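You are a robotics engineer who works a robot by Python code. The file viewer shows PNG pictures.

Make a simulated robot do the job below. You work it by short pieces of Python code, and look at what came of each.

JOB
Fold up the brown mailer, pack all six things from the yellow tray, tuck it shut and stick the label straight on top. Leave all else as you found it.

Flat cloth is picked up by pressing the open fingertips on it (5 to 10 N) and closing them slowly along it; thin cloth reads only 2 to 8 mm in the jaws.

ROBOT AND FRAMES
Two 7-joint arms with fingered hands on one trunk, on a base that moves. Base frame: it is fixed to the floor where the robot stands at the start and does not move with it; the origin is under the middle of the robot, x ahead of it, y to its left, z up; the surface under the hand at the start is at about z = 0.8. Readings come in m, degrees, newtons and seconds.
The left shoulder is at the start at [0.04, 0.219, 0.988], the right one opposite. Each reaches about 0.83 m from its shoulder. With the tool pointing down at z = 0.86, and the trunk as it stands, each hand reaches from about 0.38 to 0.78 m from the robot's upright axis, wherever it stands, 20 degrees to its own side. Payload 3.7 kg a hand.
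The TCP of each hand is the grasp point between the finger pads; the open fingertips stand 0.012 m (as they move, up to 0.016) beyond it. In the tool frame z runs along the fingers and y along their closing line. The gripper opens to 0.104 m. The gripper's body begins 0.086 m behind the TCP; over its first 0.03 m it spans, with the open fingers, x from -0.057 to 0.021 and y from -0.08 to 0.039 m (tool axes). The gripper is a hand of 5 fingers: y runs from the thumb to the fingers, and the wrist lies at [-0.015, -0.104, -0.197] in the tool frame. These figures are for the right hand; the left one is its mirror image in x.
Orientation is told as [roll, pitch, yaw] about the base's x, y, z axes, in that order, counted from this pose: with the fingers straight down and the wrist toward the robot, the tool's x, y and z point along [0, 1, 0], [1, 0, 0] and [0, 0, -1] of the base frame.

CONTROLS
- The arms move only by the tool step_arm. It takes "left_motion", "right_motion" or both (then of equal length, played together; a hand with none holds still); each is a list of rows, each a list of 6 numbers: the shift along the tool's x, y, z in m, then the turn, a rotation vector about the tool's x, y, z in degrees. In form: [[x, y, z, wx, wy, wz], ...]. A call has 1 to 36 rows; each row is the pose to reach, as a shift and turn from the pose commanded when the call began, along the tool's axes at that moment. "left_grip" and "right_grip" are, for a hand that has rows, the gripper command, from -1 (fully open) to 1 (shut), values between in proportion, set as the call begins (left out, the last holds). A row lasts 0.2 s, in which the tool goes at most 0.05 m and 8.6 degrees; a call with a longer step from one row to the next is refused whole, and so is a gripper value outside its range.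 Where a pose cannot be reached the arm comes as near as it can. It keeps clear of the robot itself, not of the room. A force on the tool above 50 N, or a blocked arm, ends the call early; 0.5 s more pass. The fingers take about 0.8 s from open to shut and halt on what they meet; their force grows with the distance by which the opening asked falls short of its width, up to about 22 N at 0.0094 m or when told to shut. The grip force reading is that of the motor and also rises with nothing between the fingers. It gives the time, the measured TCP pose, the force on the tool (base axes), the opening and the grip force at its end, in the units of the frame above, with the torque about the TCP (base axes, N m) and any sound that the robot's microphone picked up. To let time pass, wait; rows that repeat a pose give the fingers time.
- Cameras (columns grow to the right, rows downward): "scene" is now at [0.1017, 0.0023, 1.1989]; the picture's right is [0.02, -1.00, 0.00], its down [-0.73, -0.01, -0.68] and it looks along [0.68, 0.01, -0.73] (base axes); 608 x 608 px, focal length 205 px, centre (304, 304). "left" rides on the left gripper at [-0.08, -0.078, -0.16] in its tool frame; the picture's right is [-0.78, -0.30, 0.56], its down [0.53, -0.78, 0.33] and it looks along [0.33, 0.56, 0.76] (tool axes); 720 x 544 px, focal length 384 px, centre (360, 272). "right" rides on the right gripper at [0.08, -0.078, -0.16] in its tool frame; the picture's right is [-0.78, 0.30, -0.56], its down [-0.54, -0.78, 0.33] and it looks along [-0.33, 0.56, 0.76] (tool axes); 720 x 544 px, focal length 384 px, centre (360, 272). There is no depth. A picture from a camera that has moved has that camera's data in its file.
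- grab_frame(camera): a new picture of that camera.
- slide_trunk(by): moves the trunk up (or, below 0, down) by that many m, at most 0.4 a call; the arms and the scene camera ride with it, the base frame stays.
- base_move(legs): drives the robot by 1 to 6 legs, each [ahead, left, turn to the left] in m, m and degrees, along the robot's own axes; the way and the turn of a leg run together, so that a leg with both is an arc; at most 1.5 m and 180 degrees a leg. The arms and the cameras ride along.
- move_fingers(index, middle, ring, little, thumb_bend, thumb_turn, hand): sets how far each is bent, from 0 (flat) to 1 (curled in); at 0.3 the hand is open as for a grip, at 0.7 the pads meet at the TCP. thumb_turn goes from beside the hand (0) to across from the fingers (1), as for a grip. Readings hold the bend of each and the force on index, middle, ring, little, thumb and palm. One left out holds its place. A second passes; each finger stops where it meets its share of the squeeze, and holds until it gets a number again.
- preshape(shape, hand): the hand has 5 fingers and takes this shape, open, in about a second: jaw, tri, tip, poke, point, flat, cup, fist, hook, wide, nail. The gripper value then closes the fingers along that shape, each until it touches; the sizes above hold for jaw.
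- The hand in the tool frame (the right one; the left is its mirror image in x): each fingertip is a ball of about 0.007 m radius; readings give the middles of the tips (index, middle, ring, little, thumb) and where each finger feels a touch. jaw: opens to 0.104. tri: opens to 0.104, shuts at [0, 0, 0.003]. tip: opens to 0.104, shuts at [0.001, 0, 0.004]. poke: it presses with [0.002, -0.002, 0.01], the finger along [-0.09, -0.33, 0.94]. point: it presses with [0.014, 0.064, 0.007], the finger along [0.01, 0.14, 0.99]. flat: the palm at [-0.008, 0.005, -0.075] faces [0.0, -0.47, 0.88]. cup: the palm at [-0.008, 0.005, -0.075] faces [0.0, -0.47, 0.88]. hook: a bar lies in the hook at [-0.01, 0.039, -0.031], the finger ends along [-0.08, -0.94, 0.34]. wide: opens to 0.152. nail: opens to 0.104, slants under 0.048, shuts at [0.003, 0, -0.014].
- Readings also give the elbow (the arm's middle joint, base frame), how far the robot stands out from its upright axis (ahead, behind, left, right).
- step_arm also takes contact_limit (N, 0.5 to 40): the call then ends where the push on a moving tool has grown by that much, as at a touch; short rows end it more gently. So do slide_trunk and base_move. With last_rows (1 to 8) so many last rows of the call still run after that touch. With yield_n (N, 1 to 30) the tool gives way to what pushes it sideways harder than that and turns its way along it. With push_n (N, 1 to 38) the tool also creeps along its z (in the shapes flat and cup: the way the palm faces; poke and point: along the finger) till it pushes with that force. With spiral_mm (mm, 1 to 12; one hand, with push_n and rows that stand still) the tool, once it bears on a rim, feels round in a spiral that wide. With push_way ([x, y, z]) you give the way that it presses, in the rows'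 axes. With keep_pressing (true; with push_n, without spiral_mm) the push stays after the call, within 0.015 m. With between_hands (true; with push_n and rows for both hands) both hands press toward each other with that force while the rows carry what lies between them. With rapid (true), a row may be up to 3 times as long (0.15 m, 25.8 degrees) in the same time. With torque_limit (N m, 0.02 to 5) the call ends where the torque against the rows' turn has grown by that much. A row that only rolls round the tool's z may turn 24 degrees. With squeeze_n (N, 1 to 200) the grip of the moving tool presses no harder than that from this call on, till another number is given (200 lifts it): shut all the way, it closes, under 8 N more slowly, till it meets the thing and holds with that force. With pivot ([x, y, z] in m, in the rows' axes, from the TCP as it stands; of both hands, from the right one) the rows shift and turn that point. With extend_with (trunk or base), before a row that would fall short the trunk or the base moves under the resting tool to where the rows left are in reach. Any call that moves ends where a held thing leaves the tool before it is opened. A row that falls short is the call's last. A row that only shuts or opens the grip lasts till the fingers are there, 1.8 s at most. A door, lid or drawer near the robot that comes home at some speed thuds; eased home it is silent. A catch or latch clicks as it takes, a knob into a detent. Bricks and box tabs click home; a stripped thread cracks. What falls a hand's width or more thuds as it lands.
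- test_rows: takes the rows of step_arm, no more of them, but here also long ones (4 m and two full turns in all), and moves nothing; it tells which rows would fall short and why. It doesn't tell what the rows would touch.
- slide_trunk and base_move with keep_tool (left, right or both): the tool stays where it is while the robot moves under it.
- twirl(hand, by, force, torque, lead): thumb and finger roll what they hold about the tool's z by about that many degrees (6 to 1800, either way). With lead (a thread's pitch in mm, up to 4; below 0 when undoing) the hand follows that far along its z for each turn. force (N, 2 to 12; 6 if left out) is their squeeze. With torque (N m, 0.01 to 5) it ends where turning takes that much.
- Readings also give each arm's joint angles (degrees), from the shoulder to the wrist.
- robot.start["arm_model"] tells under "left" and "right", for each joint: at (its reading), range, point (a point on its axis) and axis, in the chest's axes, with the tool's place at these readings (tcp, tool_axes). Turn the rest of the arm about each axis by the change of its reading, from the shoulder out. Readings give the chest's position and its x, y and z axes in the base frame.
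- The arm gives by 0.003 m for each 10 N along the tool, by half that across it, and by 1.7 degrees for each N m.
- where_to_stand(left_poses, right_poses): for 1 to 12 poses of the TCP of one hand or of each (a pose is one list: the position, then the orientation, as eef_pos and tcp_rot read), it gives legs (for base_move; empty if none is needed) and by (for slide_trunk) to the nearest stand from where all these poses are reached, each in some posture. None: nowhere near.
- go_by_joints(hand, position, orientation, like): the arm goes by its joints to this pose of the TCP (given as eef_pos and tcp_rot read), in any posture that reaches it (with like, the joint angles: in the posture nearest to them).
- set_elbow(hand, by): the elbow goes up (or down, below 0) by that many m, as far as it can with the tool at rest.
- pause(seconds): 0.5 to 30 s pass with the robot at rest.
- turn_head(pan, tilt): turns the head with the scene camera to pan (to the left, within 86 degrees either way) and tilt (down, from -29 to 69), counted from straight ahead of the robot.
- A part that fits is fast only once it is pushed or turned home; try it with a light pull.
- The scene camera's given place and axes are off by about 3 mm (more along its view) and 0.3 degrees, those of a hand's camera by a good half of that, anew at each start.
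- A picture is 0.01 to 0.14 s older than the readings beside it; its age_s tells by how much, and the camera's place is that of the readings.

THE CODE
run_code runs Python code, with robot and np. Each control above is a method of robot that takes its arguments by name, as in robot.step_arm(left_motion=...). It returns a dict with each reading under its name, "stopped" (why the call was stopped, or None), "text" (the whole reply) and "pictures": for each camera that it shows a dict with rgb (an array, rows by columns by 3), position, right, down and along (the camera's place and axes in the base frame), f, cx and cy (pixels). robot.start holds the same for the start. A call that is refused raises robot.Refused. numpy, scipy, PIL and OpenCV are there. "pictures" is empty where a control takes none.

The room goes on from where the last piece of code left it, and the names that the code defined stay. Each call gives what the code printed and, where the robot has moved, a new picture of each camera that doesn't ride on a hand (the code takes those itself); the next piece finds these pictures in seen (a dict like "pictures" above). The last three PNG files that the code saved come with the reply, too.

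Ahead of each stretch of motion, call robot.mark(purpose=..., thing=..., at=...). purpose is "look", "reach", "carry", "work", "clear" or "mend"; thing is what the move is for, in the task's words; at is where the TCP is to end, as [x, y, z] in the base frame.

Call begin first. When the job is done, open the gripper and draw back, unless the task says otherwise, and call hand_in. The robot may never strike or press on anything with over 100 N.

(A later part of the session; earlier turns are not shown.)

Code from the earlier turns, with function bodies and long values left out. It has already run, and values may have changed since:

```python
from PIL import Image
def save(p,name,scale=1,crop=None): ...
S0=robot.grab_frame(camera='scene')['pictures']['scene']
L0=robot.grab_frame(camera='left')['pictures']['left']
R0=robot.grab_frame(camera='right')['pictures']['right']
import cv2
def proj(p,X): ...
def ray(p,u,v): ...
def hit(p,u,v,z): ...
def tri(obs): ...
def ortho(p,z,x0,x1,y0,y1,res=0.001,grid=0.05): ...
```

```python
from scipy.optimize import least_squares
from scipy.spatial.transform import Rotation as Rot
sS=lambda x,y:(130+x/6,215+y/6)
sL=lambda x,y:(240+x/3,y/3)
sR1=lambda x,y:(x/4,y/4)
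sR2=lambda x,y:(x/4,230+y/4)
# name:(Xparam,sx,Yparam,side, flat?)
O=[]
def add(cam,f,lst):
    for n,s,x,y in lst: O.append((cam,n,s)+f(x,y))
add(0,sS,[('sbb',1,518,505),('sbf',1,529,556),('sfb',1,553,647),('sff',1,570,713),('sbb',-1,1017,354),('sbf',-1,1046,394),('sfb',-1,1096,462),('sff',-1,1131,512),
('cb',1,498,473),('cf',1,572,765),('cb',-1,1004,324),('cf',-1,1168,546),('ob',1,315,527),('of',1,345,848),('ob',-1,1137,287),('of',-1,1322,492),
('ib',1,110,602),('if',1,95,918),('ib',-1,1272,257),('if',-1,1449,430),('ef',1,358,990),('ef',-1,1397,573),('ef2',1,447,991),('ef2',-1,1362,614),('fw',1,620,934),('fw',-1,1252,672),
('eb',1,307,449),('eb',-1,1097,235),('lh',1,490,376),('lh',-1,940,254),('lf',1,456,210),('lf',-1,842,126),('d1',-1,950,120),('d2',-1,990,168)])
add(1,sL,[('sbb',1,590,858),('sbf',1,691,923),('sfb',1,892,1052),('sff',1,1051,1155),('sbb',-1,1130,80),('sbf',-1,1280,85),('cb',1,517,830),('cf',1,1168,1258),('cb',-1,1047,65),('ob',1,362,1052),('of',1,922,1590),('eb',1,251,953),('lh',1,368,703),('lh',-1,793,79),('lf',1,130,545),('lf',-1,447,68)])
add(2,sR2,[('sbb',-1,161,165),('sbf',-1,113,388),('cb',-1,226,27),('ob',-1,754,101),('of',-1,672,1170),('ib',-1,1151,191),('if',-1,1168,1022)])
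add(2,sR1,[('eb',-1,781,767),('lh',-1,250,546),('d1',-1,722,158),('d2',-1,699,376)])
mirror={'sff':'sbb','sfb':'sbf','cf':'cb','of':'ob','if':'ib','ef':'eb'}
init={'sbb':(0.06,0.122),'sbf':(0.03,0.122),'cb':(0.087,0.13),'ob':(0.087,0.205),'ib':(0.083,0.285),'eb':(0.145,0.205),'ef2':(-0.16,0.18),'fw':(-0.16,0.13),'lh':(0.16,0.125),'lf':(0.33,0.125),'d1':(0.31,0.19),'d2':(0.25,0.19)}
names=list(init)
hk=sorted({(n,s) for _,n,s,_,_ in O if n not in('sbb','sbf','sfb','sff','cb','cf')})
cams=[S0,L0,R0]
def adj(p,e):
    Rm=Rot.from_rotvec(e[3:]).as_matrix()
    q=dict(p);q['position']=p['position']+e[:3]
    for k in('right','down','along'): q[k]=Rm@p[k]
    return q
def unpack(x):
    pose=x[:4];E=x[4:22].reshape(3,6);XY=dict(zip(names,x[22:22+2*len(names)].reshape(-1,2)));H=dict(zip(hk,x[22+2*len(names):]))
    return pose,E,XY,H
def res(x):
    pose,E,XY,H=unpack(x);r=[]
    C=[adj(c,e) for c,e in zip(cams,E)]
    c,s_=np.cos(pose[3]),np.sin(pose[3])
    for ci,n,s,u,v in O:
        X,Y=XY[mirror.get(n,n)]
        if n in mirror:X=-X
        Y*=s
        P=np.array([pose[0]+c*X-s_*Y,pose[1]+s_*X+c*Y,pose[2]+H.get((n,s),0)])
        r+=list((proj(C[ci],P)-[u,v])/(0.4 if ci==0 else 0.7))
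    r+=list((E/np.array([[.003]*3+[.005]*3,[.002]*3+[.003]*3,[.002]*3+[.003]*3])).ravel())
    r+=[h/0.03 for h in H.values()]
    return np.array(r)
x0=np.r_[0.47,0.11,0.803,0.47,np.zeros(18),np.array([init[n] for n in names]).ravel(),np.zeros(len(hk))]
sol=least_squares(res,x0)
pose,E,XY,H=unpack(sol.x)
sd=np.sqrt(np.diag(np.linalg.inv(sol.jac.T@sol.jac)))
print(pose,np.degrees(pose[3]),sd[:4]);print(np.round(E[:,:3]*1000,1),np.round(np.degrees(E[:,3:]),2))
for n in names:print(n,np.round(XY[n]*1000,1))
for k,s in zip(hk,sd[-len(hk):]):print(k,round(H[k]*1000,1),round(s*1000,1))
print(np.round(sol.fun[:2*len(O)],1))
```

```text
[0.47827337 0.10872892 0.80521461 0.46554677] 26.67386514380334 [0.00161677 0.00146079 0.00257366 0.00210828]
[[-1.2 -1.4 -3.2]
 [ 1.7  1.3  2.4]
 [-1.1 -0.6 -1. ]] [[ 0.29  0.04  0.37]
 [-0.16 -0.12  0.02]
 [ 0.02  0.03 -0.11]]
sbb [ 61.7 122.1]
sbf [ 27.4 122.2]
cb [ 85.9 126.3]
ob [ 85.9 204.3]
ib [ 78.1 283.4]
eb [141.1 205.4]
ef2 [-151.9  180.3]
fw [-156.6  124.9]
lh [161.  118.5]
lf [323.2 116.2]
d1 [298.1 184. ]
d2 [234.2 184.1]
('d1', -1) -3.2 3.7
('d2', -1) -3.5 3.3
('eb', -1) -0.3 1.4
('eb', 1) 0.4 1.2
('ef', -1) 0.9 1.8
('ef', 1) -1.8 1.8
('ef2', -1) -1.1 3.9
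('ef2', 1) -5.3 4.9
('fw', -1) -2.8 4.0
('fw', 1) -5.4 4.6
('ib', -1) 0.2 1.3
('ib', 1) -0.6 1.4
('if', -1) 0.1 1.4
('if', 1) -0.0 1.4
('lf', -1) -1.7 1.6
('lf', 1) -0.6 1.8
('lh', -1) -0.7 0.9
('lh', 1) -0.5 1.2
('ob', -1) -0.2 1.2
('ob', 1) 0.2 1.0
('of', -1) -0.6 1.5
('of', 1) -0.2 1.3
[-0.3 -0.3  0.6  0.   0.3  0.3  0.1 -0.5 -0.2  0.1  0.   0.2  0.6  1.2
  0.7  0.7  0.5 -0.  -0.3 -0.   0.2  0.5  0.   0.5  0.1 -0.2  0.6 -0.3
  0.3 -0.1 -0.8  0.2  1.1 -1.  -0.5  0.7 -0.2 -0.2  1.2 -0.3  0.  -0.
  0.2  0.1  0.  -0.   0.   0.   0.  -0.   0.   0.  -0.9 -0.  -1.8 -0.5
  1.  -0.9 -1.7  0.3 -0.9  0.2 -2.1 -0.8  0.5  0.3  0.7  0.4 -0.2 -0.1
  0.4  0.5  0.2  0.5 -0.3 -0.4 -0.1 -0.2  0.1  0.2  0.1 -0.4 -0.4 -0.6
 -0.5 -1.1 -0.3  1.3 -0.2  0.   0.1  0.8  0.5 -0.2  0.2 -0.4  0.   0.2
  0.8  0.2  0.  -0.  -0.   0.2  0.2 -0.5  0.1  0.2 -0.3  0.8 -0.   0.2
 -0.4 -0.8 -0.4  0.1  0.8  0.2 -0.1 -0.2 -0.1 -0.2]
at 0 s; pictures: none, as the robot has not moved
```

```python
CE=E.copy()
def montage(ims,name):
    W=sum(i.width for i in ims);H=max(i.height for i in ims);M=Image.new('RGB',(W,H));x=0
    for i in ims:M.paste(i,(x,0));x+=i.width
    M.save(name)
def crop(p,box,s): 
    im=Image.fromarray(p['rgb']).crop(box);return im.resize((int(im.width*s),int(im.height*s)),Image.BICUBIC)
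montage([crop(R0,(275,400,385,505),6),crop(R0,(350,205,460,310),6)],'a.png')
montage([crop(S0,(140,235,210,320),8),crop(S0,(340,165,410,260),8)],'b.png')
save(S0,'s.png',2.5,(0,300,608,540))
Sa=adj(S0,CE[0])
print('edge',[np.round(hit(Sa,u,v,0.802),3) for u,v in [(60,455),(300,387),(520,325)]])
print('foot',hit(Sa,430,401,0),'nose',hit(Sa,305,443,0.12))
```

```text
edge [array([0.138, 0.385, 0.802]), array([0.251, 0.014, 0.802]), array([ 0.409, -0.506,  0.802])]
foot [ 0.4971279  -0.68077891  0.        ] nose [0.26903437 0.00478606 0.12      ]
at 0 s; pictures: a.png, b.png, s.png
```

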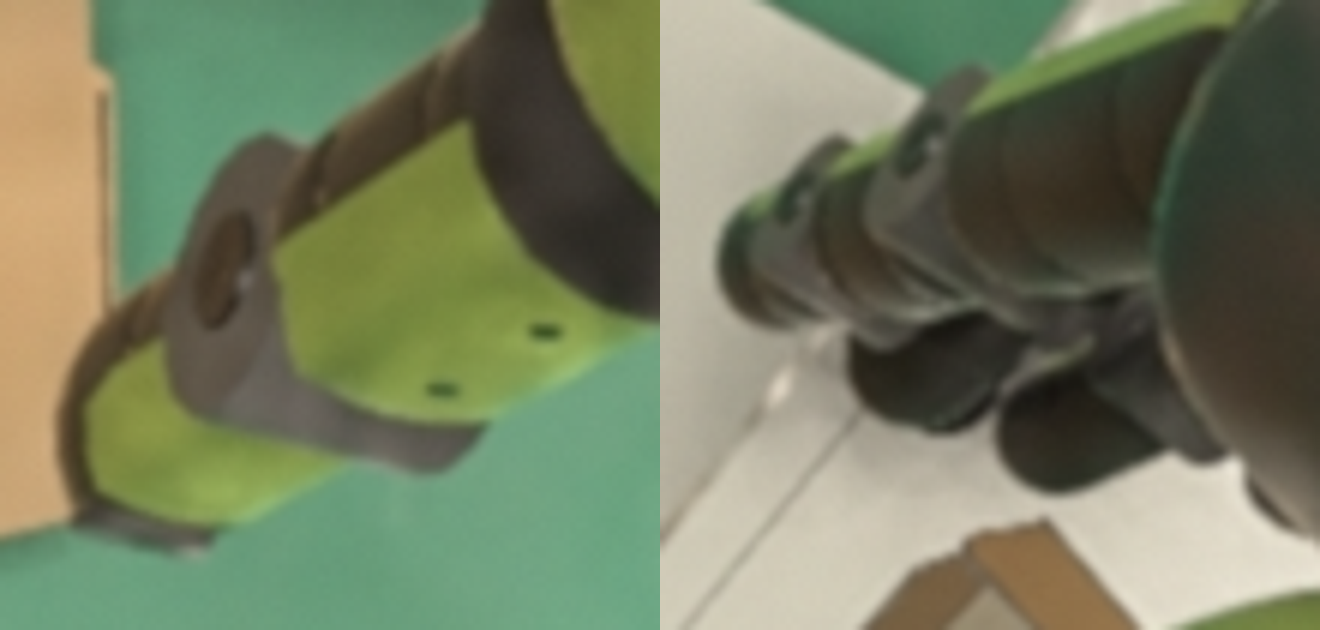

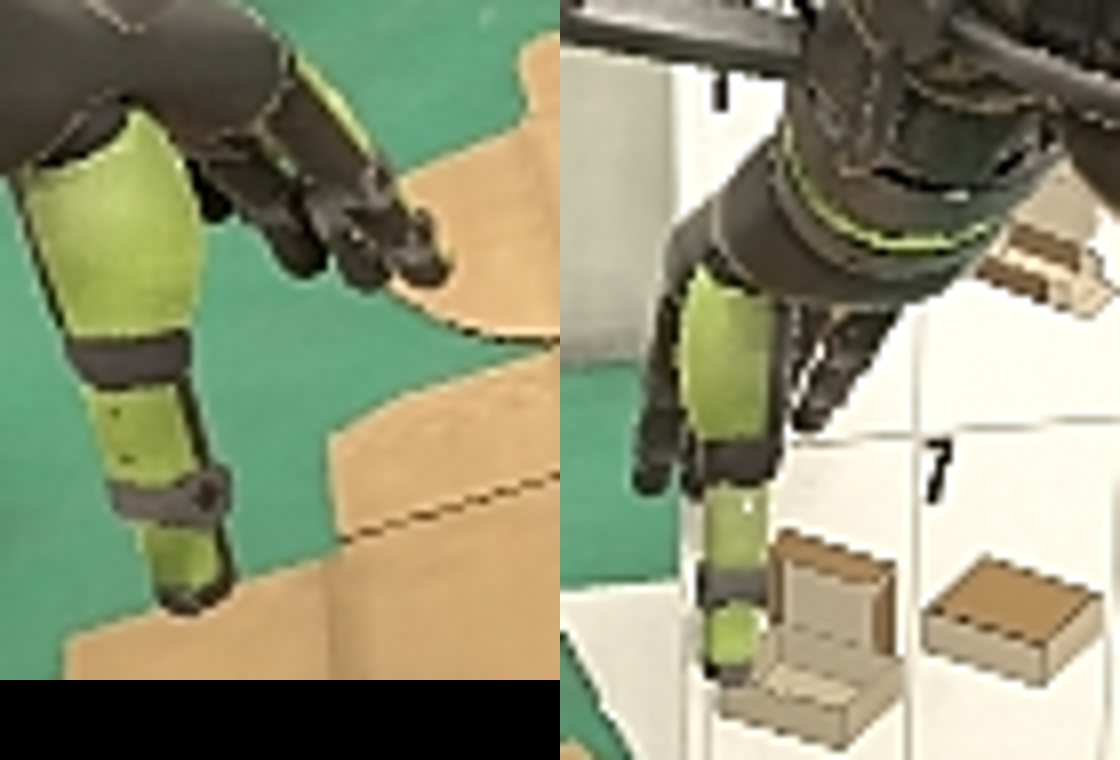

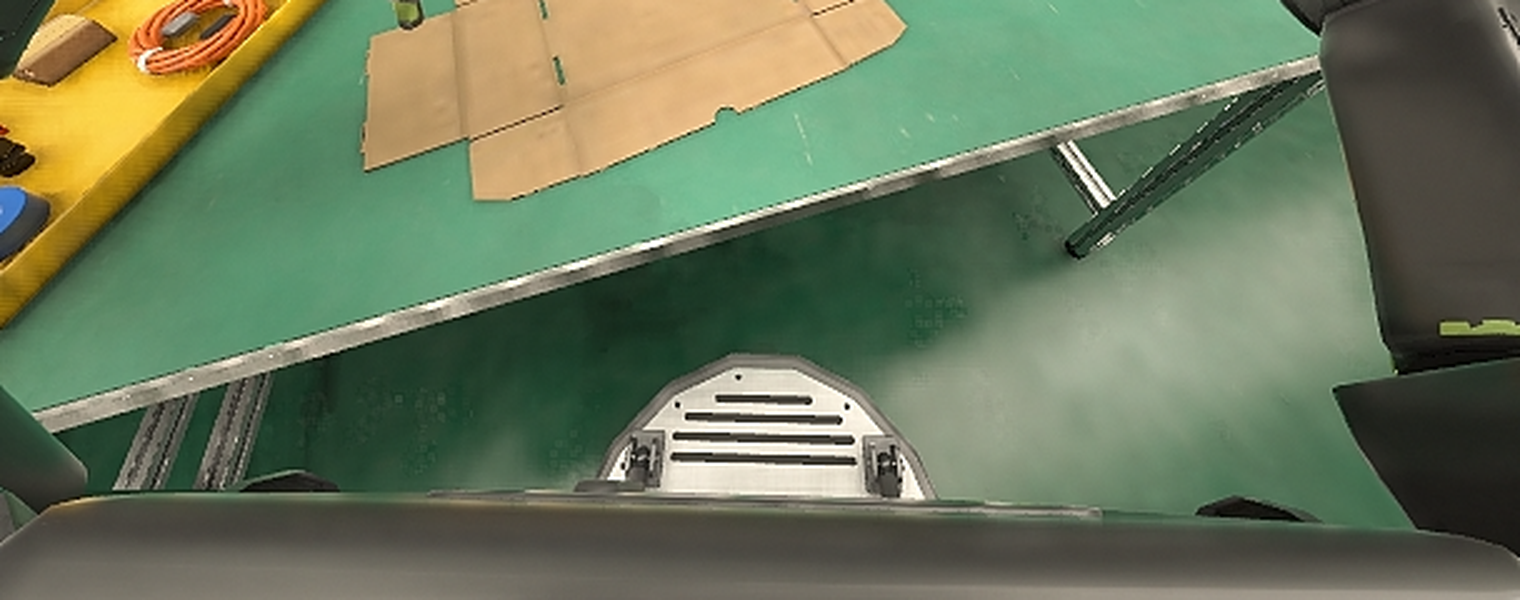

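```python
R00=np.array([[0,1,0],[1,0,0],[0,0,-1.]]).T
def RPY(r): return Rot.from_euler('xyz',r,degrees=True).as_matrix()@R00
def toRPY(R): return Rot.from_matrix(R@R00.T).as_euler('xyz',degrees=True)
def Rax(ax,deg): 
    ax=np.asarray(ax,float);return Rot.from_rotvec(ax/np.linalg.norm(ax)*np.radians(deg)).as_matrix()
Rx=lambda d:Rax([1,0,0],d);Ry=lambda d:Rax([0,1,0],d);Rz=lambda d:Rax([0,0,1],d)
AM=robot.start['arm_model']
def fk(h,q,full=False):
    m=AM[h];R=np.eye(3);t=np.zeros(3);pts=[];axs=[]
    for i in range(7):
        a=np.array(m['axis'][i]);p=np.array(m['point'][i])
        pts.append(R@p+t);axs.append(R@a)
        Ri=Rax(a,q[i]-m['at'][i]);t=R@(p-Ri@p)+t;R=R@Ri
    P=R@np.array(m['tcp'])+t;RR=R@np.array(m['tool_axes']).T
    return (P,RR,np.array(pts),np.array(axs)) if full else (P,RR)
def ik(h,P,R,q0,iters=80):
    q=np.array(q0,float);rg=np.array(AM[h]['range']);lo=rg[:,0]+3;hi=rg[:,1]-3
    for it in range(iters):
        p,r,pts,axs=fk(h,q,True)
        e=np.r_[P-p,0.2*Rot.from_matrix(R@r.T).as_rotvec()]
        if np.linalg.norm(e)<2e-4:break
        J=np.vstack([np.cross(axs,p-pts).T,0.2*axs.T])
        w=np.ones(7)
        for k in range(3):
            Jw=J*w;dq=w*(Jw.T@np.linalg.solve(Jw@Jw.T+1e-4*np.eye(6),e))
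            bad=((q<=lo)&(dq<0))|((q>=hi)&(dq>0))
            if not bad.any():break
            w[bad]=0
        dq=np.degrees(dq);dq*=min(1,15/max(1e-9,abs(dq).max()));q=np.clip(q+dq,lo,hi)
    return q,np.linalg.norm(e),pts[3]
for h in('left','right'):
    q0=AM[h]['at']
    P,R,pts,_=fk(h,q0,True);print(h,np.linalg.norm(pts[3]-pts[1]),np.linalg.norm(pts[5]-pts[3]),R.T@(pts[5]-P),R.T@(pts[6]-P))
h='right'
for zc in(0.9875,1.10,1.2):
  for yaw,Y in((0,-0.05),(45,-0.1),(90,-0.1),(90,-0.28)):
    out=[]
    for x in np.arange(0.25,0.81,0.05):
        q,e,el=ik(h,np.array([x,Y,0.81-zc]),RPY([0,0,yaw]),AM[h]['at'])
        out.append('%.2f'%x if e<1e-3 else ' -- ')
    print(zc,yaw,Y,' '.join(out))
print(ik('right',np.array([0.45,-0.28,0.81-1.05]),RPY([0,0,90]),AM['right']['at']))
print(ik('right',np.array([0.38,-0.05,0.81-1.05]),RPY([0,0,0]),AM['right']['at']))
```

```text
left 0.3178913650919131 0.2935211406355597 [ 0.0149576  -0.1044863  -0.19720845] [ 0.01502248 -0.07137849 -0.15323865]
right 0.31785647704585157 0.29348667772149384 [-0.0150227  -0.1043863  -0.19723376] [-0.01506212 -0.07127828 -0.15336404]
0.9875 0 -0.05  --   --  0.35 0.40 0.45 0.50 0.55 0.60 0.65 0.70  --   -- 
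0.9875 45 -0.1  --   --  0.35 0.40 0.45 0.50  --   --   --   --   --   -- 
0.9875 90 -0.1  --   --   --   --   --   --   --   --   --   --   --   -- 
0.9875 90 -0.28  --   --   --   --   --   --   --   --   --   --   --   -- 
1.1 0 -0.05  --   --  0.35 0.40 0.45 0.50 0.55 0.60 0.65 0.70  --   -- 
1.1 45 -0.1  --   --  0.35 0.40 0.45 0.50 0.55  --   --   --   --   -- 
1.1 90 -0.1  --   --   --   --   --   --   --   --   --   --   --   -- 
1.1 90 -0.28  --   --   --   --   --   --   --   --   --   --   --   -- 
1.2 0 -0.05 0.25 0.30 0.35 0.40 0.45 0.50 0.55 0.60 0.65 0.70  --   -- 
1.2 45 -0.1 0.25 0.30 0.35 0.40 0.45 0.50 0.55  --   --   --   --   -- 
1.2 90 -0.1 0.25  --   --   --   --   --   --   --   --   --   --   -- 
1.2 90 -0.28  --   --   --   --   --   --   --   --   --   --   --   -- 
(array([ 120.58930441,   58.95511308, -144.        ,  124.16593311,
       -124.78152986,   25.81752166, -169.        ]), np.float64(0.13220976990253255), array([ 0.19594542, -0.48573208,  0.0749069 ]))
(array([  69.50576693,   27.99270394,  -80.38419581,  131.80219005,
       -141.63154142,  105.84542109,  -88.46505334]), np.float64(7.410608193828733e-05), array([ 0.31078101, -0.35130164, -0.09741023]))
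at 0 s; pictures: none, as the robot has not moved
```

```python
import time
def Rv(a,th):
    c,s=np.cos(th),np.sin(th);x,y,z=a;C=1-c
    return np.array([[c+x*x*C,x*y*C-z*s,x*z*C+y*s],[y*x*C+z*s,c+y*y*C,y*z*C-x*s],[z*x*C-y*s,z*y*C+x*s,c+z*z*C]])
AMn={h:dict(ax=np.array(AM[h]['axis'])/np.linalg.norm(AM[h]['axis'],axis=1)[:,None],pt=np.array(AM[h]['point']),at=np.array(AM[h]['at']),tcp=np.array(AM[h]['tcp']),R=np.array(AM[h]['tool_axes']).T) for h in AM}
def fk(h,q,full=False):
    m=AMn[h];R=np.eye(3);t=np.zeros(3);pts=[];axs=[];d=np.radians(np.asarray(q)-m['at'])
    for i in range(7):
        a=m['ax'][i];p=m['pt'][i]
        pts.append(R@p+t);axs.append(R@a)
        Ri=Rv(a,d[i]);t=R@(p-Ri@p)+t;R=R@Ri
    P=R@m['tcp']+t;RR=R@m['R']
    return (P,RR,np.array(pts),np.array(axs)) if full else (P,RR)
seeds={'A':[[90,28,-65,85,-122,93,-131],[60,50,-60,100,-110,80,-100]],'B':[[68,60,-33,129,70,-106,52],[60,40,-60,90,60,-70,60]]}
t0=time.time()
h='right'
for fam in 'AB':
 for zc in(1.08,1.2):
  for yaw,Y in((-45,-0.1),(0,-0.05),(45,-0.1),(90,-0.1),(90,-0.28)):
    out=[]
    for x in np.arange(0.25,0.81,0.05):
        ok=False
        for s in seeds[fam]:
            q,e,el=ik(h,np.array([x,Y,0.81-zc]),RPY([0,0,yaw]),s,40)
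            if e<1e-3 and (q[5]>0)==(fam=='A'): ok=True;break
        out.append('%.2f'%x if ok else ' -- ')
    print(fam,zc,yaw,Y,' '.join(out))
print(time.time()-t0)
```

```text
A 1.08 -45 -0.1  --  0.30 0.35 0.40 0.45 0.50 0.55 0.60 0.65 0.70  --   -- 
A 1.08 0 -0.05  --   --  0.35 0.40 0.45 0.50 0.55 0.60 0.65 0.70  --   -- 
A 1.08 45 -0.1  --   --  0.35 0.40 0.45 0.50 0.55  --   --   --   --   -- 
A 1.08 90 -0.1  --   --   --   --   --   --   --   --   --   --   --   -- 
A 1.08 90 -0.28  --   --   --   --   --   --   --   --   --   --   --   -- 
A 1.2 -45 -0.1 0.25 0.30 0.35 0.40 0.45 0.50 0.55 0.60 0.65  --   --   -- 
A 1.2 0 -0.05 0.25 0.30 0.35 0.40 0.45 0.50 0.55 0.60 0.65 0.70  --   -- 
A 1.2 45 -0.1 0.25 0.30 0.35 0.40 0.45 0.50 0.55  --   --   --   --   -- 
A 1.2 90 -0.1 0.25  --   --   --   --   --   --   --   --   --   --   -- 
A 1.2 90 -0.28  --   --   --   --   --   --   --   --   --   --   --   -- 
B 1.08 -45 -0.1  --  0.30 0.35 0.40 0.45 0.50 0.55 0.60 0.65 0.70  --   -- 
B 1.08 0 -0.05  --   --  0.35 0.40 0.45 0.50 0.55 0.60 0.65 0.70  --   -- 
B 1.08 45 -0.1  --   --  0.35 0.40 0.45 0.50 0.55 0.60 0.65 0.70  --   -- 
B 1.08 90 -0.1  --  0.30 0.35 0.40 0.45 0.50 0.55 0.60  --   --   --   -- 
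B 1.08 90 -0.28 0.25 0.30 0.35 0.40 0.45 0.50 0.55 0.60  --   --   --   -- 
B 1.2 -45 -0.1  --  0.30 0.35 0.40 0.45 0.50 0.55 0.60 0.65  --   --   -- 
B 1.2 0 -0.05 0.25 0.30 0.35 0.40 0.45 0.50 0.55 0.60 0.65 0.70  --   -- 
B 1.2 45 -0.1 0.25 0.30 0.35 0.40 0.45 0.50 0.55 0.60 0.65  --   --   -- 
B 1.2 90 -0.1 0.25 0.30 0.35 0.40 0.45 0.50 0.55 0.60  --   --   --   -- 
B 1.2 90 -0.28 0.25 0.30 0.35 0.40 0.45 0.50 0.55  --   --   --   --   -- 
6.144566059112549
at 0 s; pictures: none, as the robot has not moved
```

```python
ST=dict(robot.start)
def upd(r):
    for k,v in r.items():
        if k not in('pictures',): ST[k]=v
    return r
def pics(*c): return [robot.grab_frame(camera=k)['pictures'][k] for k in c]
robot.mark(purpose='reach',thing='brown mailer',at=[0.41,0.26,1.07])
r=upd(robot.slide_trunk(by=0.15));print(r['stopped'])
S1,L1,R1=pics('scene','left','right')
th=np.radians(26.6);d=0.54
goal=np.array([0.478,0.109])-d*np.array([np.cos(th),np.sin(th)])
dxy=goal-np.array(ST['robot x, y, heading'][:2])
leg=(Rz(-np.degrees(th/2))[:2,:2]@dxy)/(np.sin(th/2)/(th/2))
print(goal,leg)
r=upd(robot.base_move(legs=[[float(leg[0]),float(leg[1]),26.6]]));print(r['text'])
S2,L2,R2=pics('scene','left','right')
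save(R1,'a.png',1.5);save(S1,'b.png',2)
```

```text
None
[-0.00484329 -0.13278991] [-0.03366985 -0.12557619]
time_s: 4.2
left_eef_pos: [0.243, 0.2929, 1.0655]
left_tcp_rot: [-0.1, 0.1, 26.8]
left_ft_force: [0.3, 0.2, -0.4]
left_ft_torque: [-0.01, 0.0, 0.0]
left_width: 0.1037
left_gripper_force: 0.1
left_shape: jaw
left_bend: [0.3, 0.3, 0.3, 0.3, 0.3, 0.97]
left_finger forces: [0.0, 0.1, 0.1, 0.1, 0.0, 0.1]
left_fingertips: [[-0.0062, 0.0584, 0.0033], [0.0111, 0.0583, 0.0035], [0.0278, 0.0604, 0.0002], [0.0423, 0.0564, -0.0189], [-0.0004, -0.0589, 0.0025]]
left_joint angles: [68.4, 60.2, -33.4, 129.0, 71.0, -106.7, 52.5]
left_elbow: [-0.0482, 0.3982, 1.0899]
right_eef_pos: [0.5844, 0.0299, 1.0781]
right_tcp_rot: [-0.1, 0.1, 26.8]
right_ft_force: [0.9, 0.4, 0.7]
right_ft_torque: [-0.02, 0.0, 0.01]
right_width: 0.1034
right_gripper_force: 0.2
right_shape: jaw
right_bend: [0.3, 0.3, 0.3, 0.3, 0.3, 0.97]
right_finger forces: [0.0, 0.0, 0.0, 0.0, 0.1, 0.0]
right_fingertips: [[0.0059, 0.0583, 0.0034], [-0.0111, 0.0588, 0.0041], [-0.0277, 0.0585, -0.0002], [-0.0439, 0.0566, -0.0192], [-0.0003, -0.059, 0.002]]
right_joint angles: [91.2, 27.8, -64.7, 84.8, -121.7, 93.1, -131.0]
right_elbow: [0.4472, -0.2927, 1.1503]
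trunk travel left (down, up): [-0.372, 0.099]
robot x, y, heading: [-0.0055, -0.1253, 26.9]
stands out: [0.673, 0.361, 0.568, 0.427]
chest position: [-0.0019, -0.1261, 1.1343]
chest axes: [[0.8924, 0.4513, -0.0023], [-0.4513, 0.8924, -0.0015], [0.0014, 0.0024, 1.0]]
head pan, tilt: [0.9, 46.8]
at 4 s; pictures: scene, a.png, b.png
```

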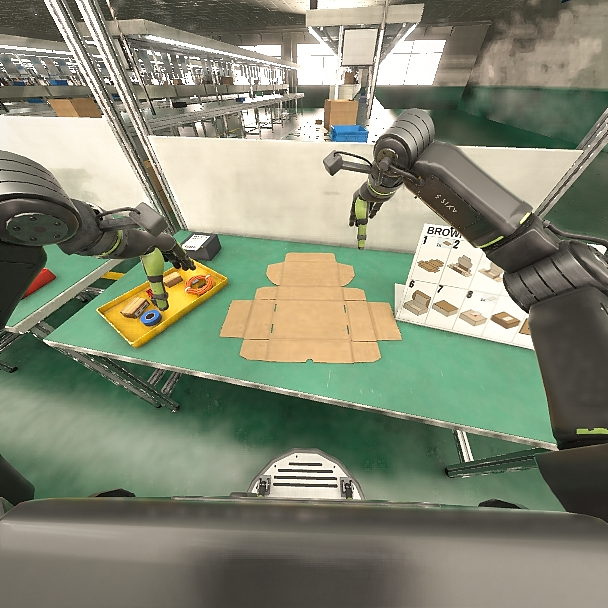

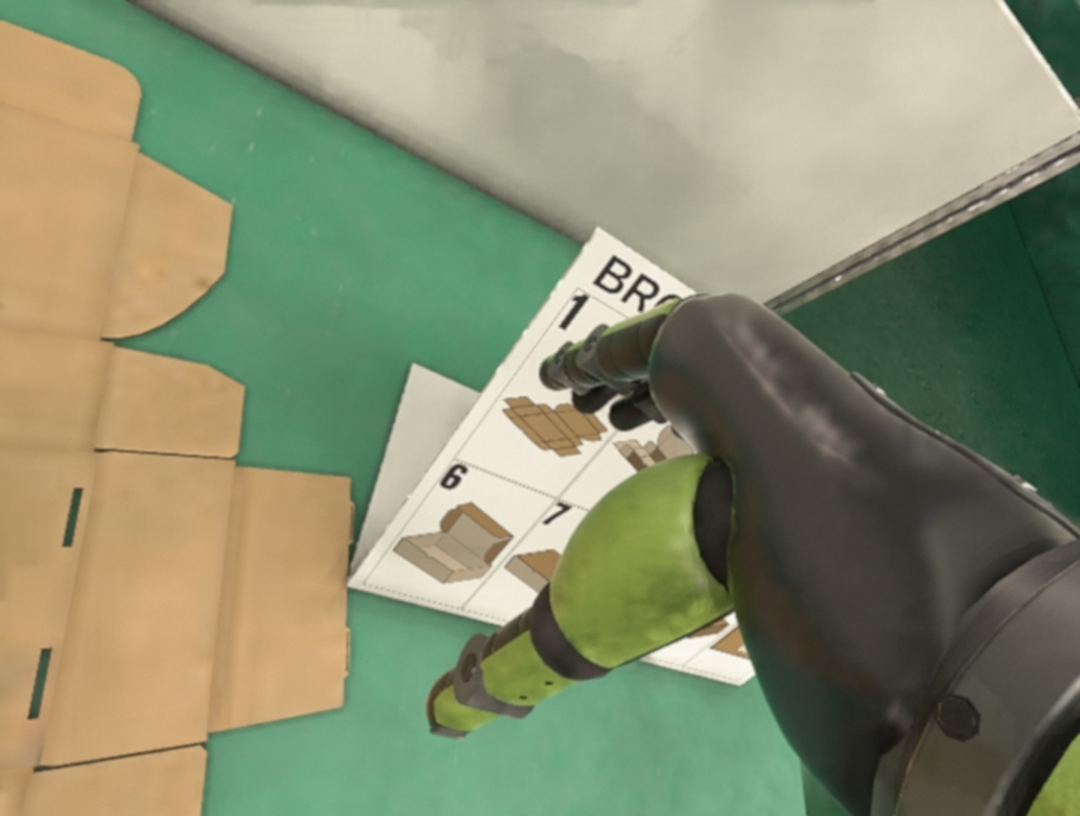

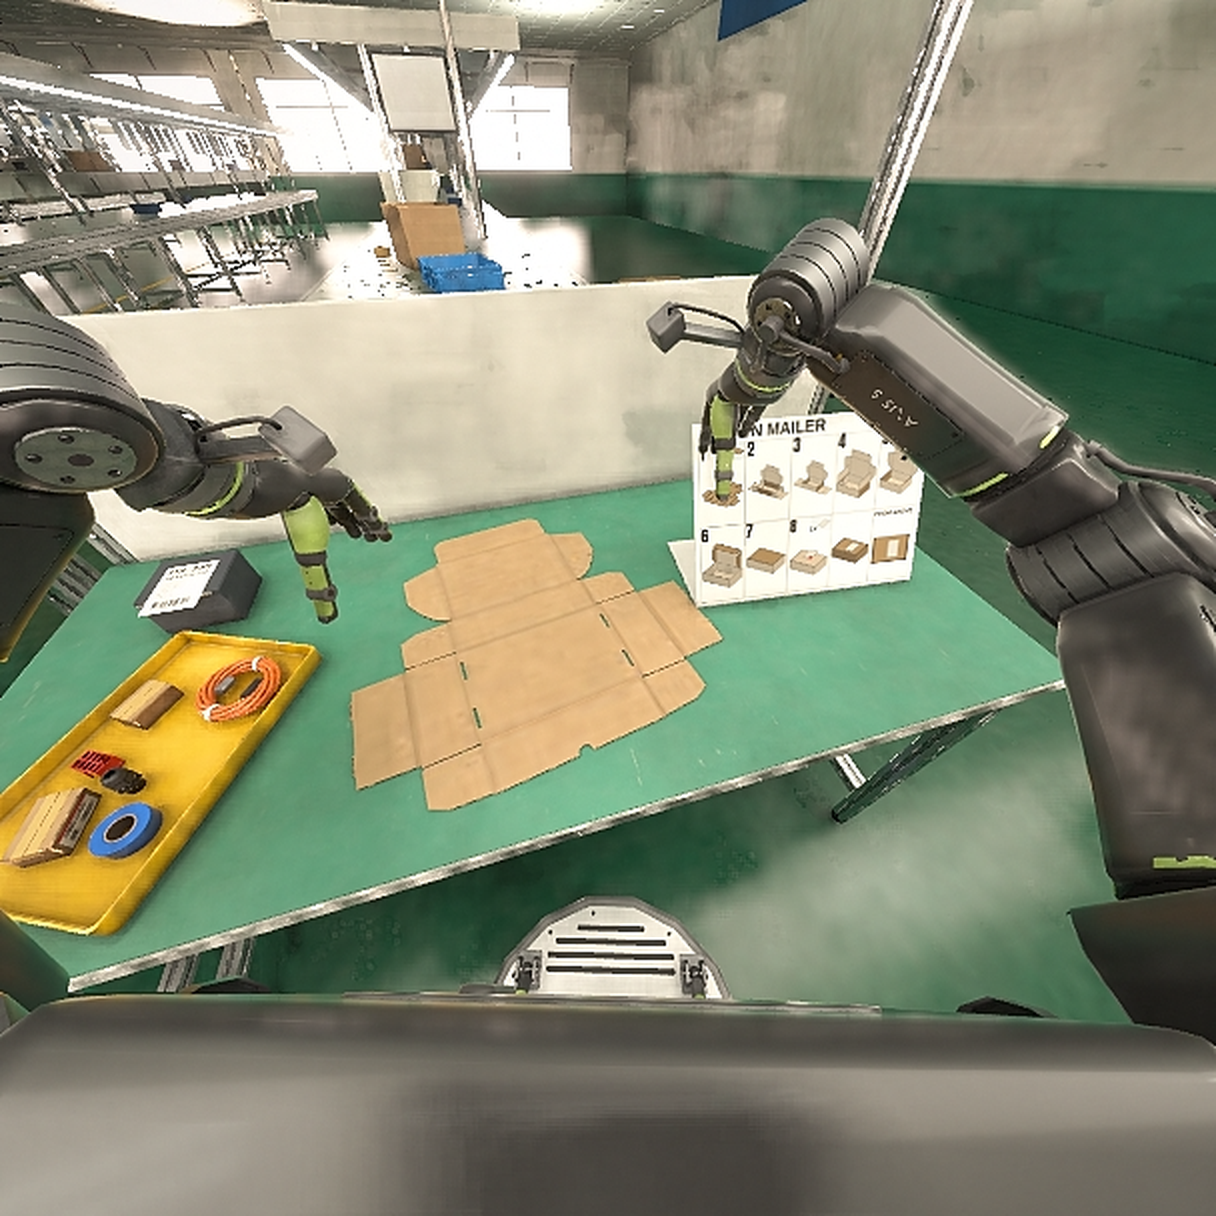

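```python
montage([crop(S1,(340,200,470,310),6),crop(S2,(395,215,545,355),5)],'a.png')
montage([Image.fromarray(L2['rgb']),Image.fromarray(R2['rgb'])],'b.png')
montage([crop(S1,(0,265,175,475),4.5),Image.fromarray(L1['rgb'])],'c.png')
```

```text
at 4 s; pictures: a.png, b.png, c.png
```

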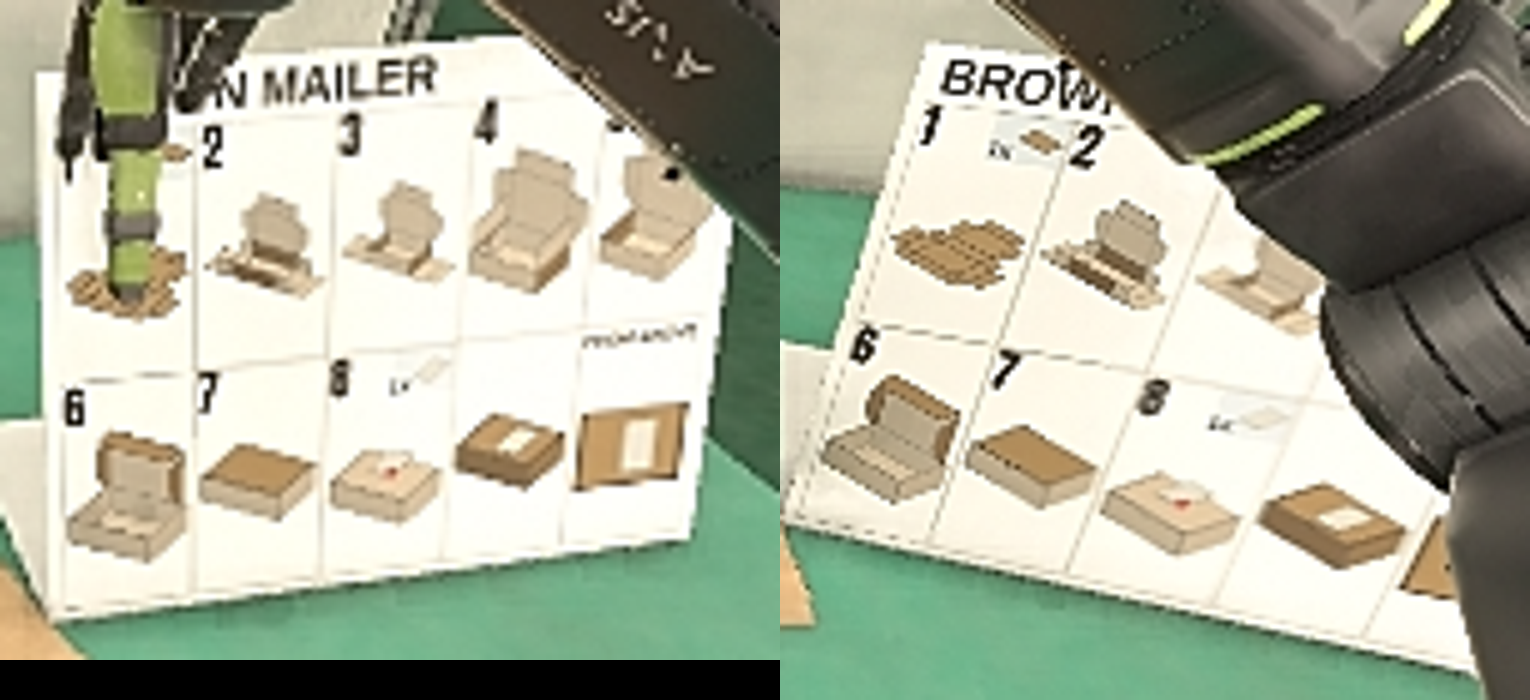

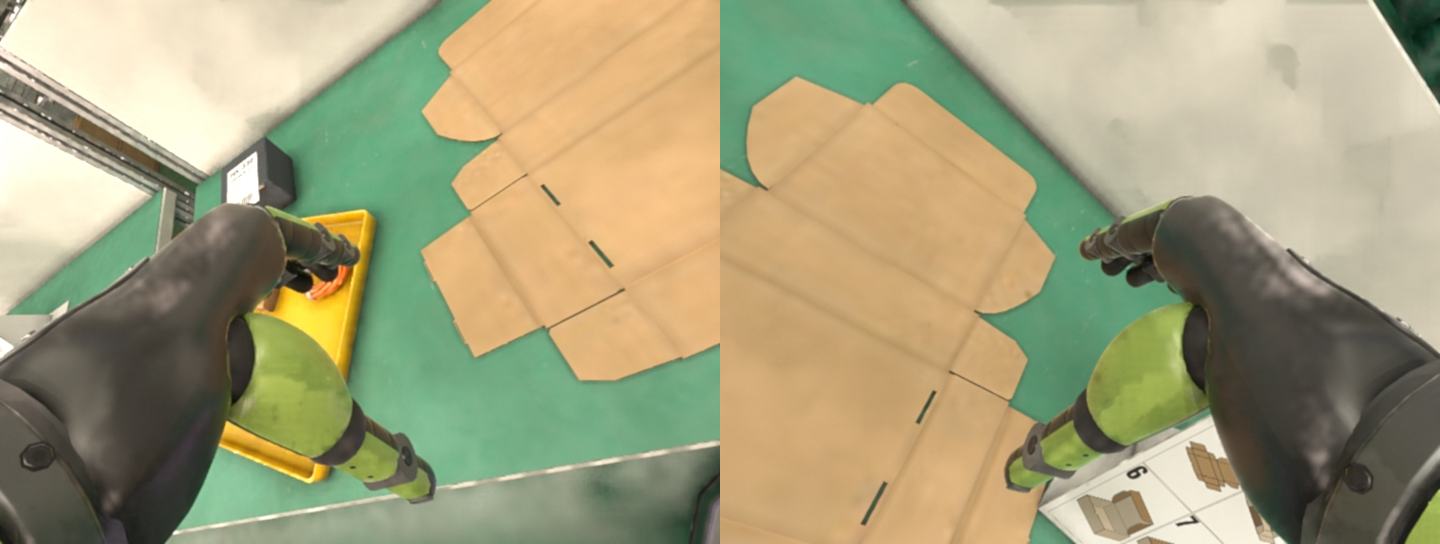

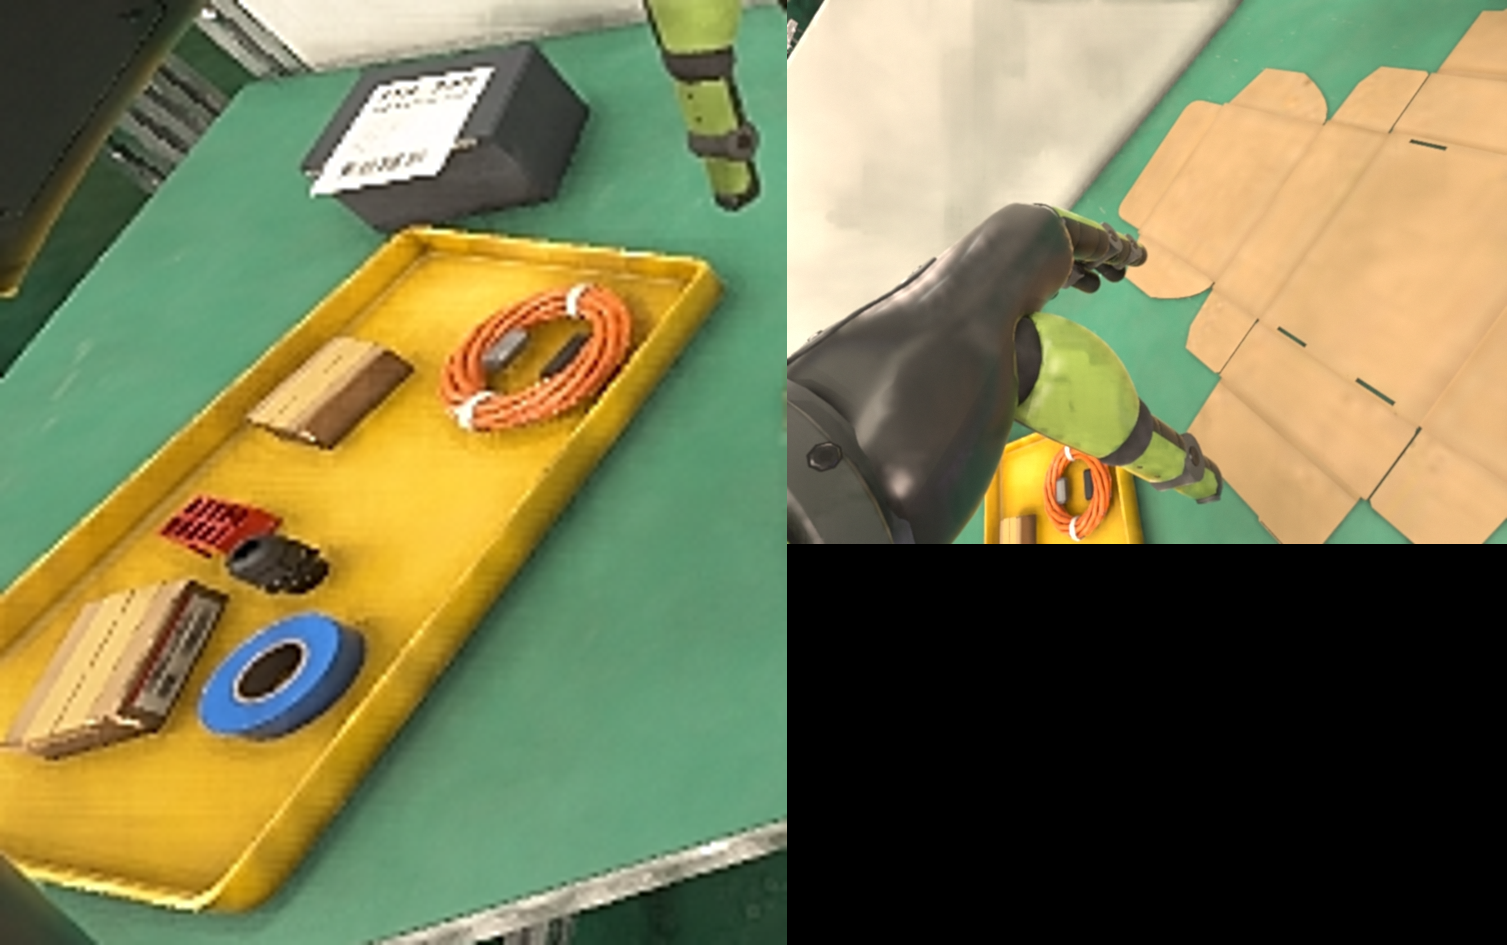

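```python
BX=dict(o=np.array([0.4783,0.1087,0.8052]),yaw=26.67)
def B2W(p): return BX['o']+np.asarray(p,float)@Rz(BX['yaw']).T
def W2B(p): return (np.asarray(p,float)-BX['o'])@Rz(BX['yaw'])
# mount errors in the camera's own axes
def camM(p): return np.array([p['right'],p['down'],p['along']]).T
ME={n:np.r_[camM(p).T@e[:3],camM(p).T@e[3:]] for n,p,e in zip('SLR',(S0,L0,R0),CE)}
def fix(p,n,me=None):
    me=ME[n] if me is None else me
    M=camM(p);return adj(p,np.r_[M@me[:3],M@me[3:]])
def orthoB(p,z,x0,x1,y0,y1,res=0.0005,grid=0.02):
    xs=np.arange(x1,x0,-res);ys=np.arange(y1,y0,-res)
    X,Y=np.meshgrid(xs,ys,indexing='ij')
    P=B2W(np.stack([X,Y,np.full_like(X,z)],-1))
    uv=proj(p,P).astype(np.float32)
    uv[((P-p['position'])@p['along'])<0.01]=-10
    im=cv2.remap(p['rgb'],uv[...,0]-0.5,uv[...,1]-0.5,cv2.INTER_CUBIC)
    if grid:
        for x in np.arange(np.ceil(x0/grid)*grid,x1,grid):
            r=min(int(round((x1-x)/res)),im.shape[0]-1); im[r,::6]=(0,0,255)
            cv2.putText(im,'%d'%round(x*1000),(0,r),0,0.4,(255,0,0),1)
        for y in np.arange(np.ceil(y0/grid)*grid,y1,grid):
            c=min(int(round((y1-y)/res)),im.shape[1]-1);im[::6,c]=(0,0,255)
            cv2.putText(im,'%d'%round(y*1000),(c,12),0,0.35,(255,0,0),1)
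    return Image.fromarray(im)
orthoB(fix(R2,'R'),0,-0.12,0.42,-0.3,0.22).save('a.png')
orthoB(fix(L2,'L'),0,-0.18,0.42,-0.1,0.32).save('b.png')
orthoB(fix(R1,'R'),0,-0.18,0.42,-0.36,0.0).save('c.png')
```

```text
at 4 s; pictures: a.png, b.png, c.png
```

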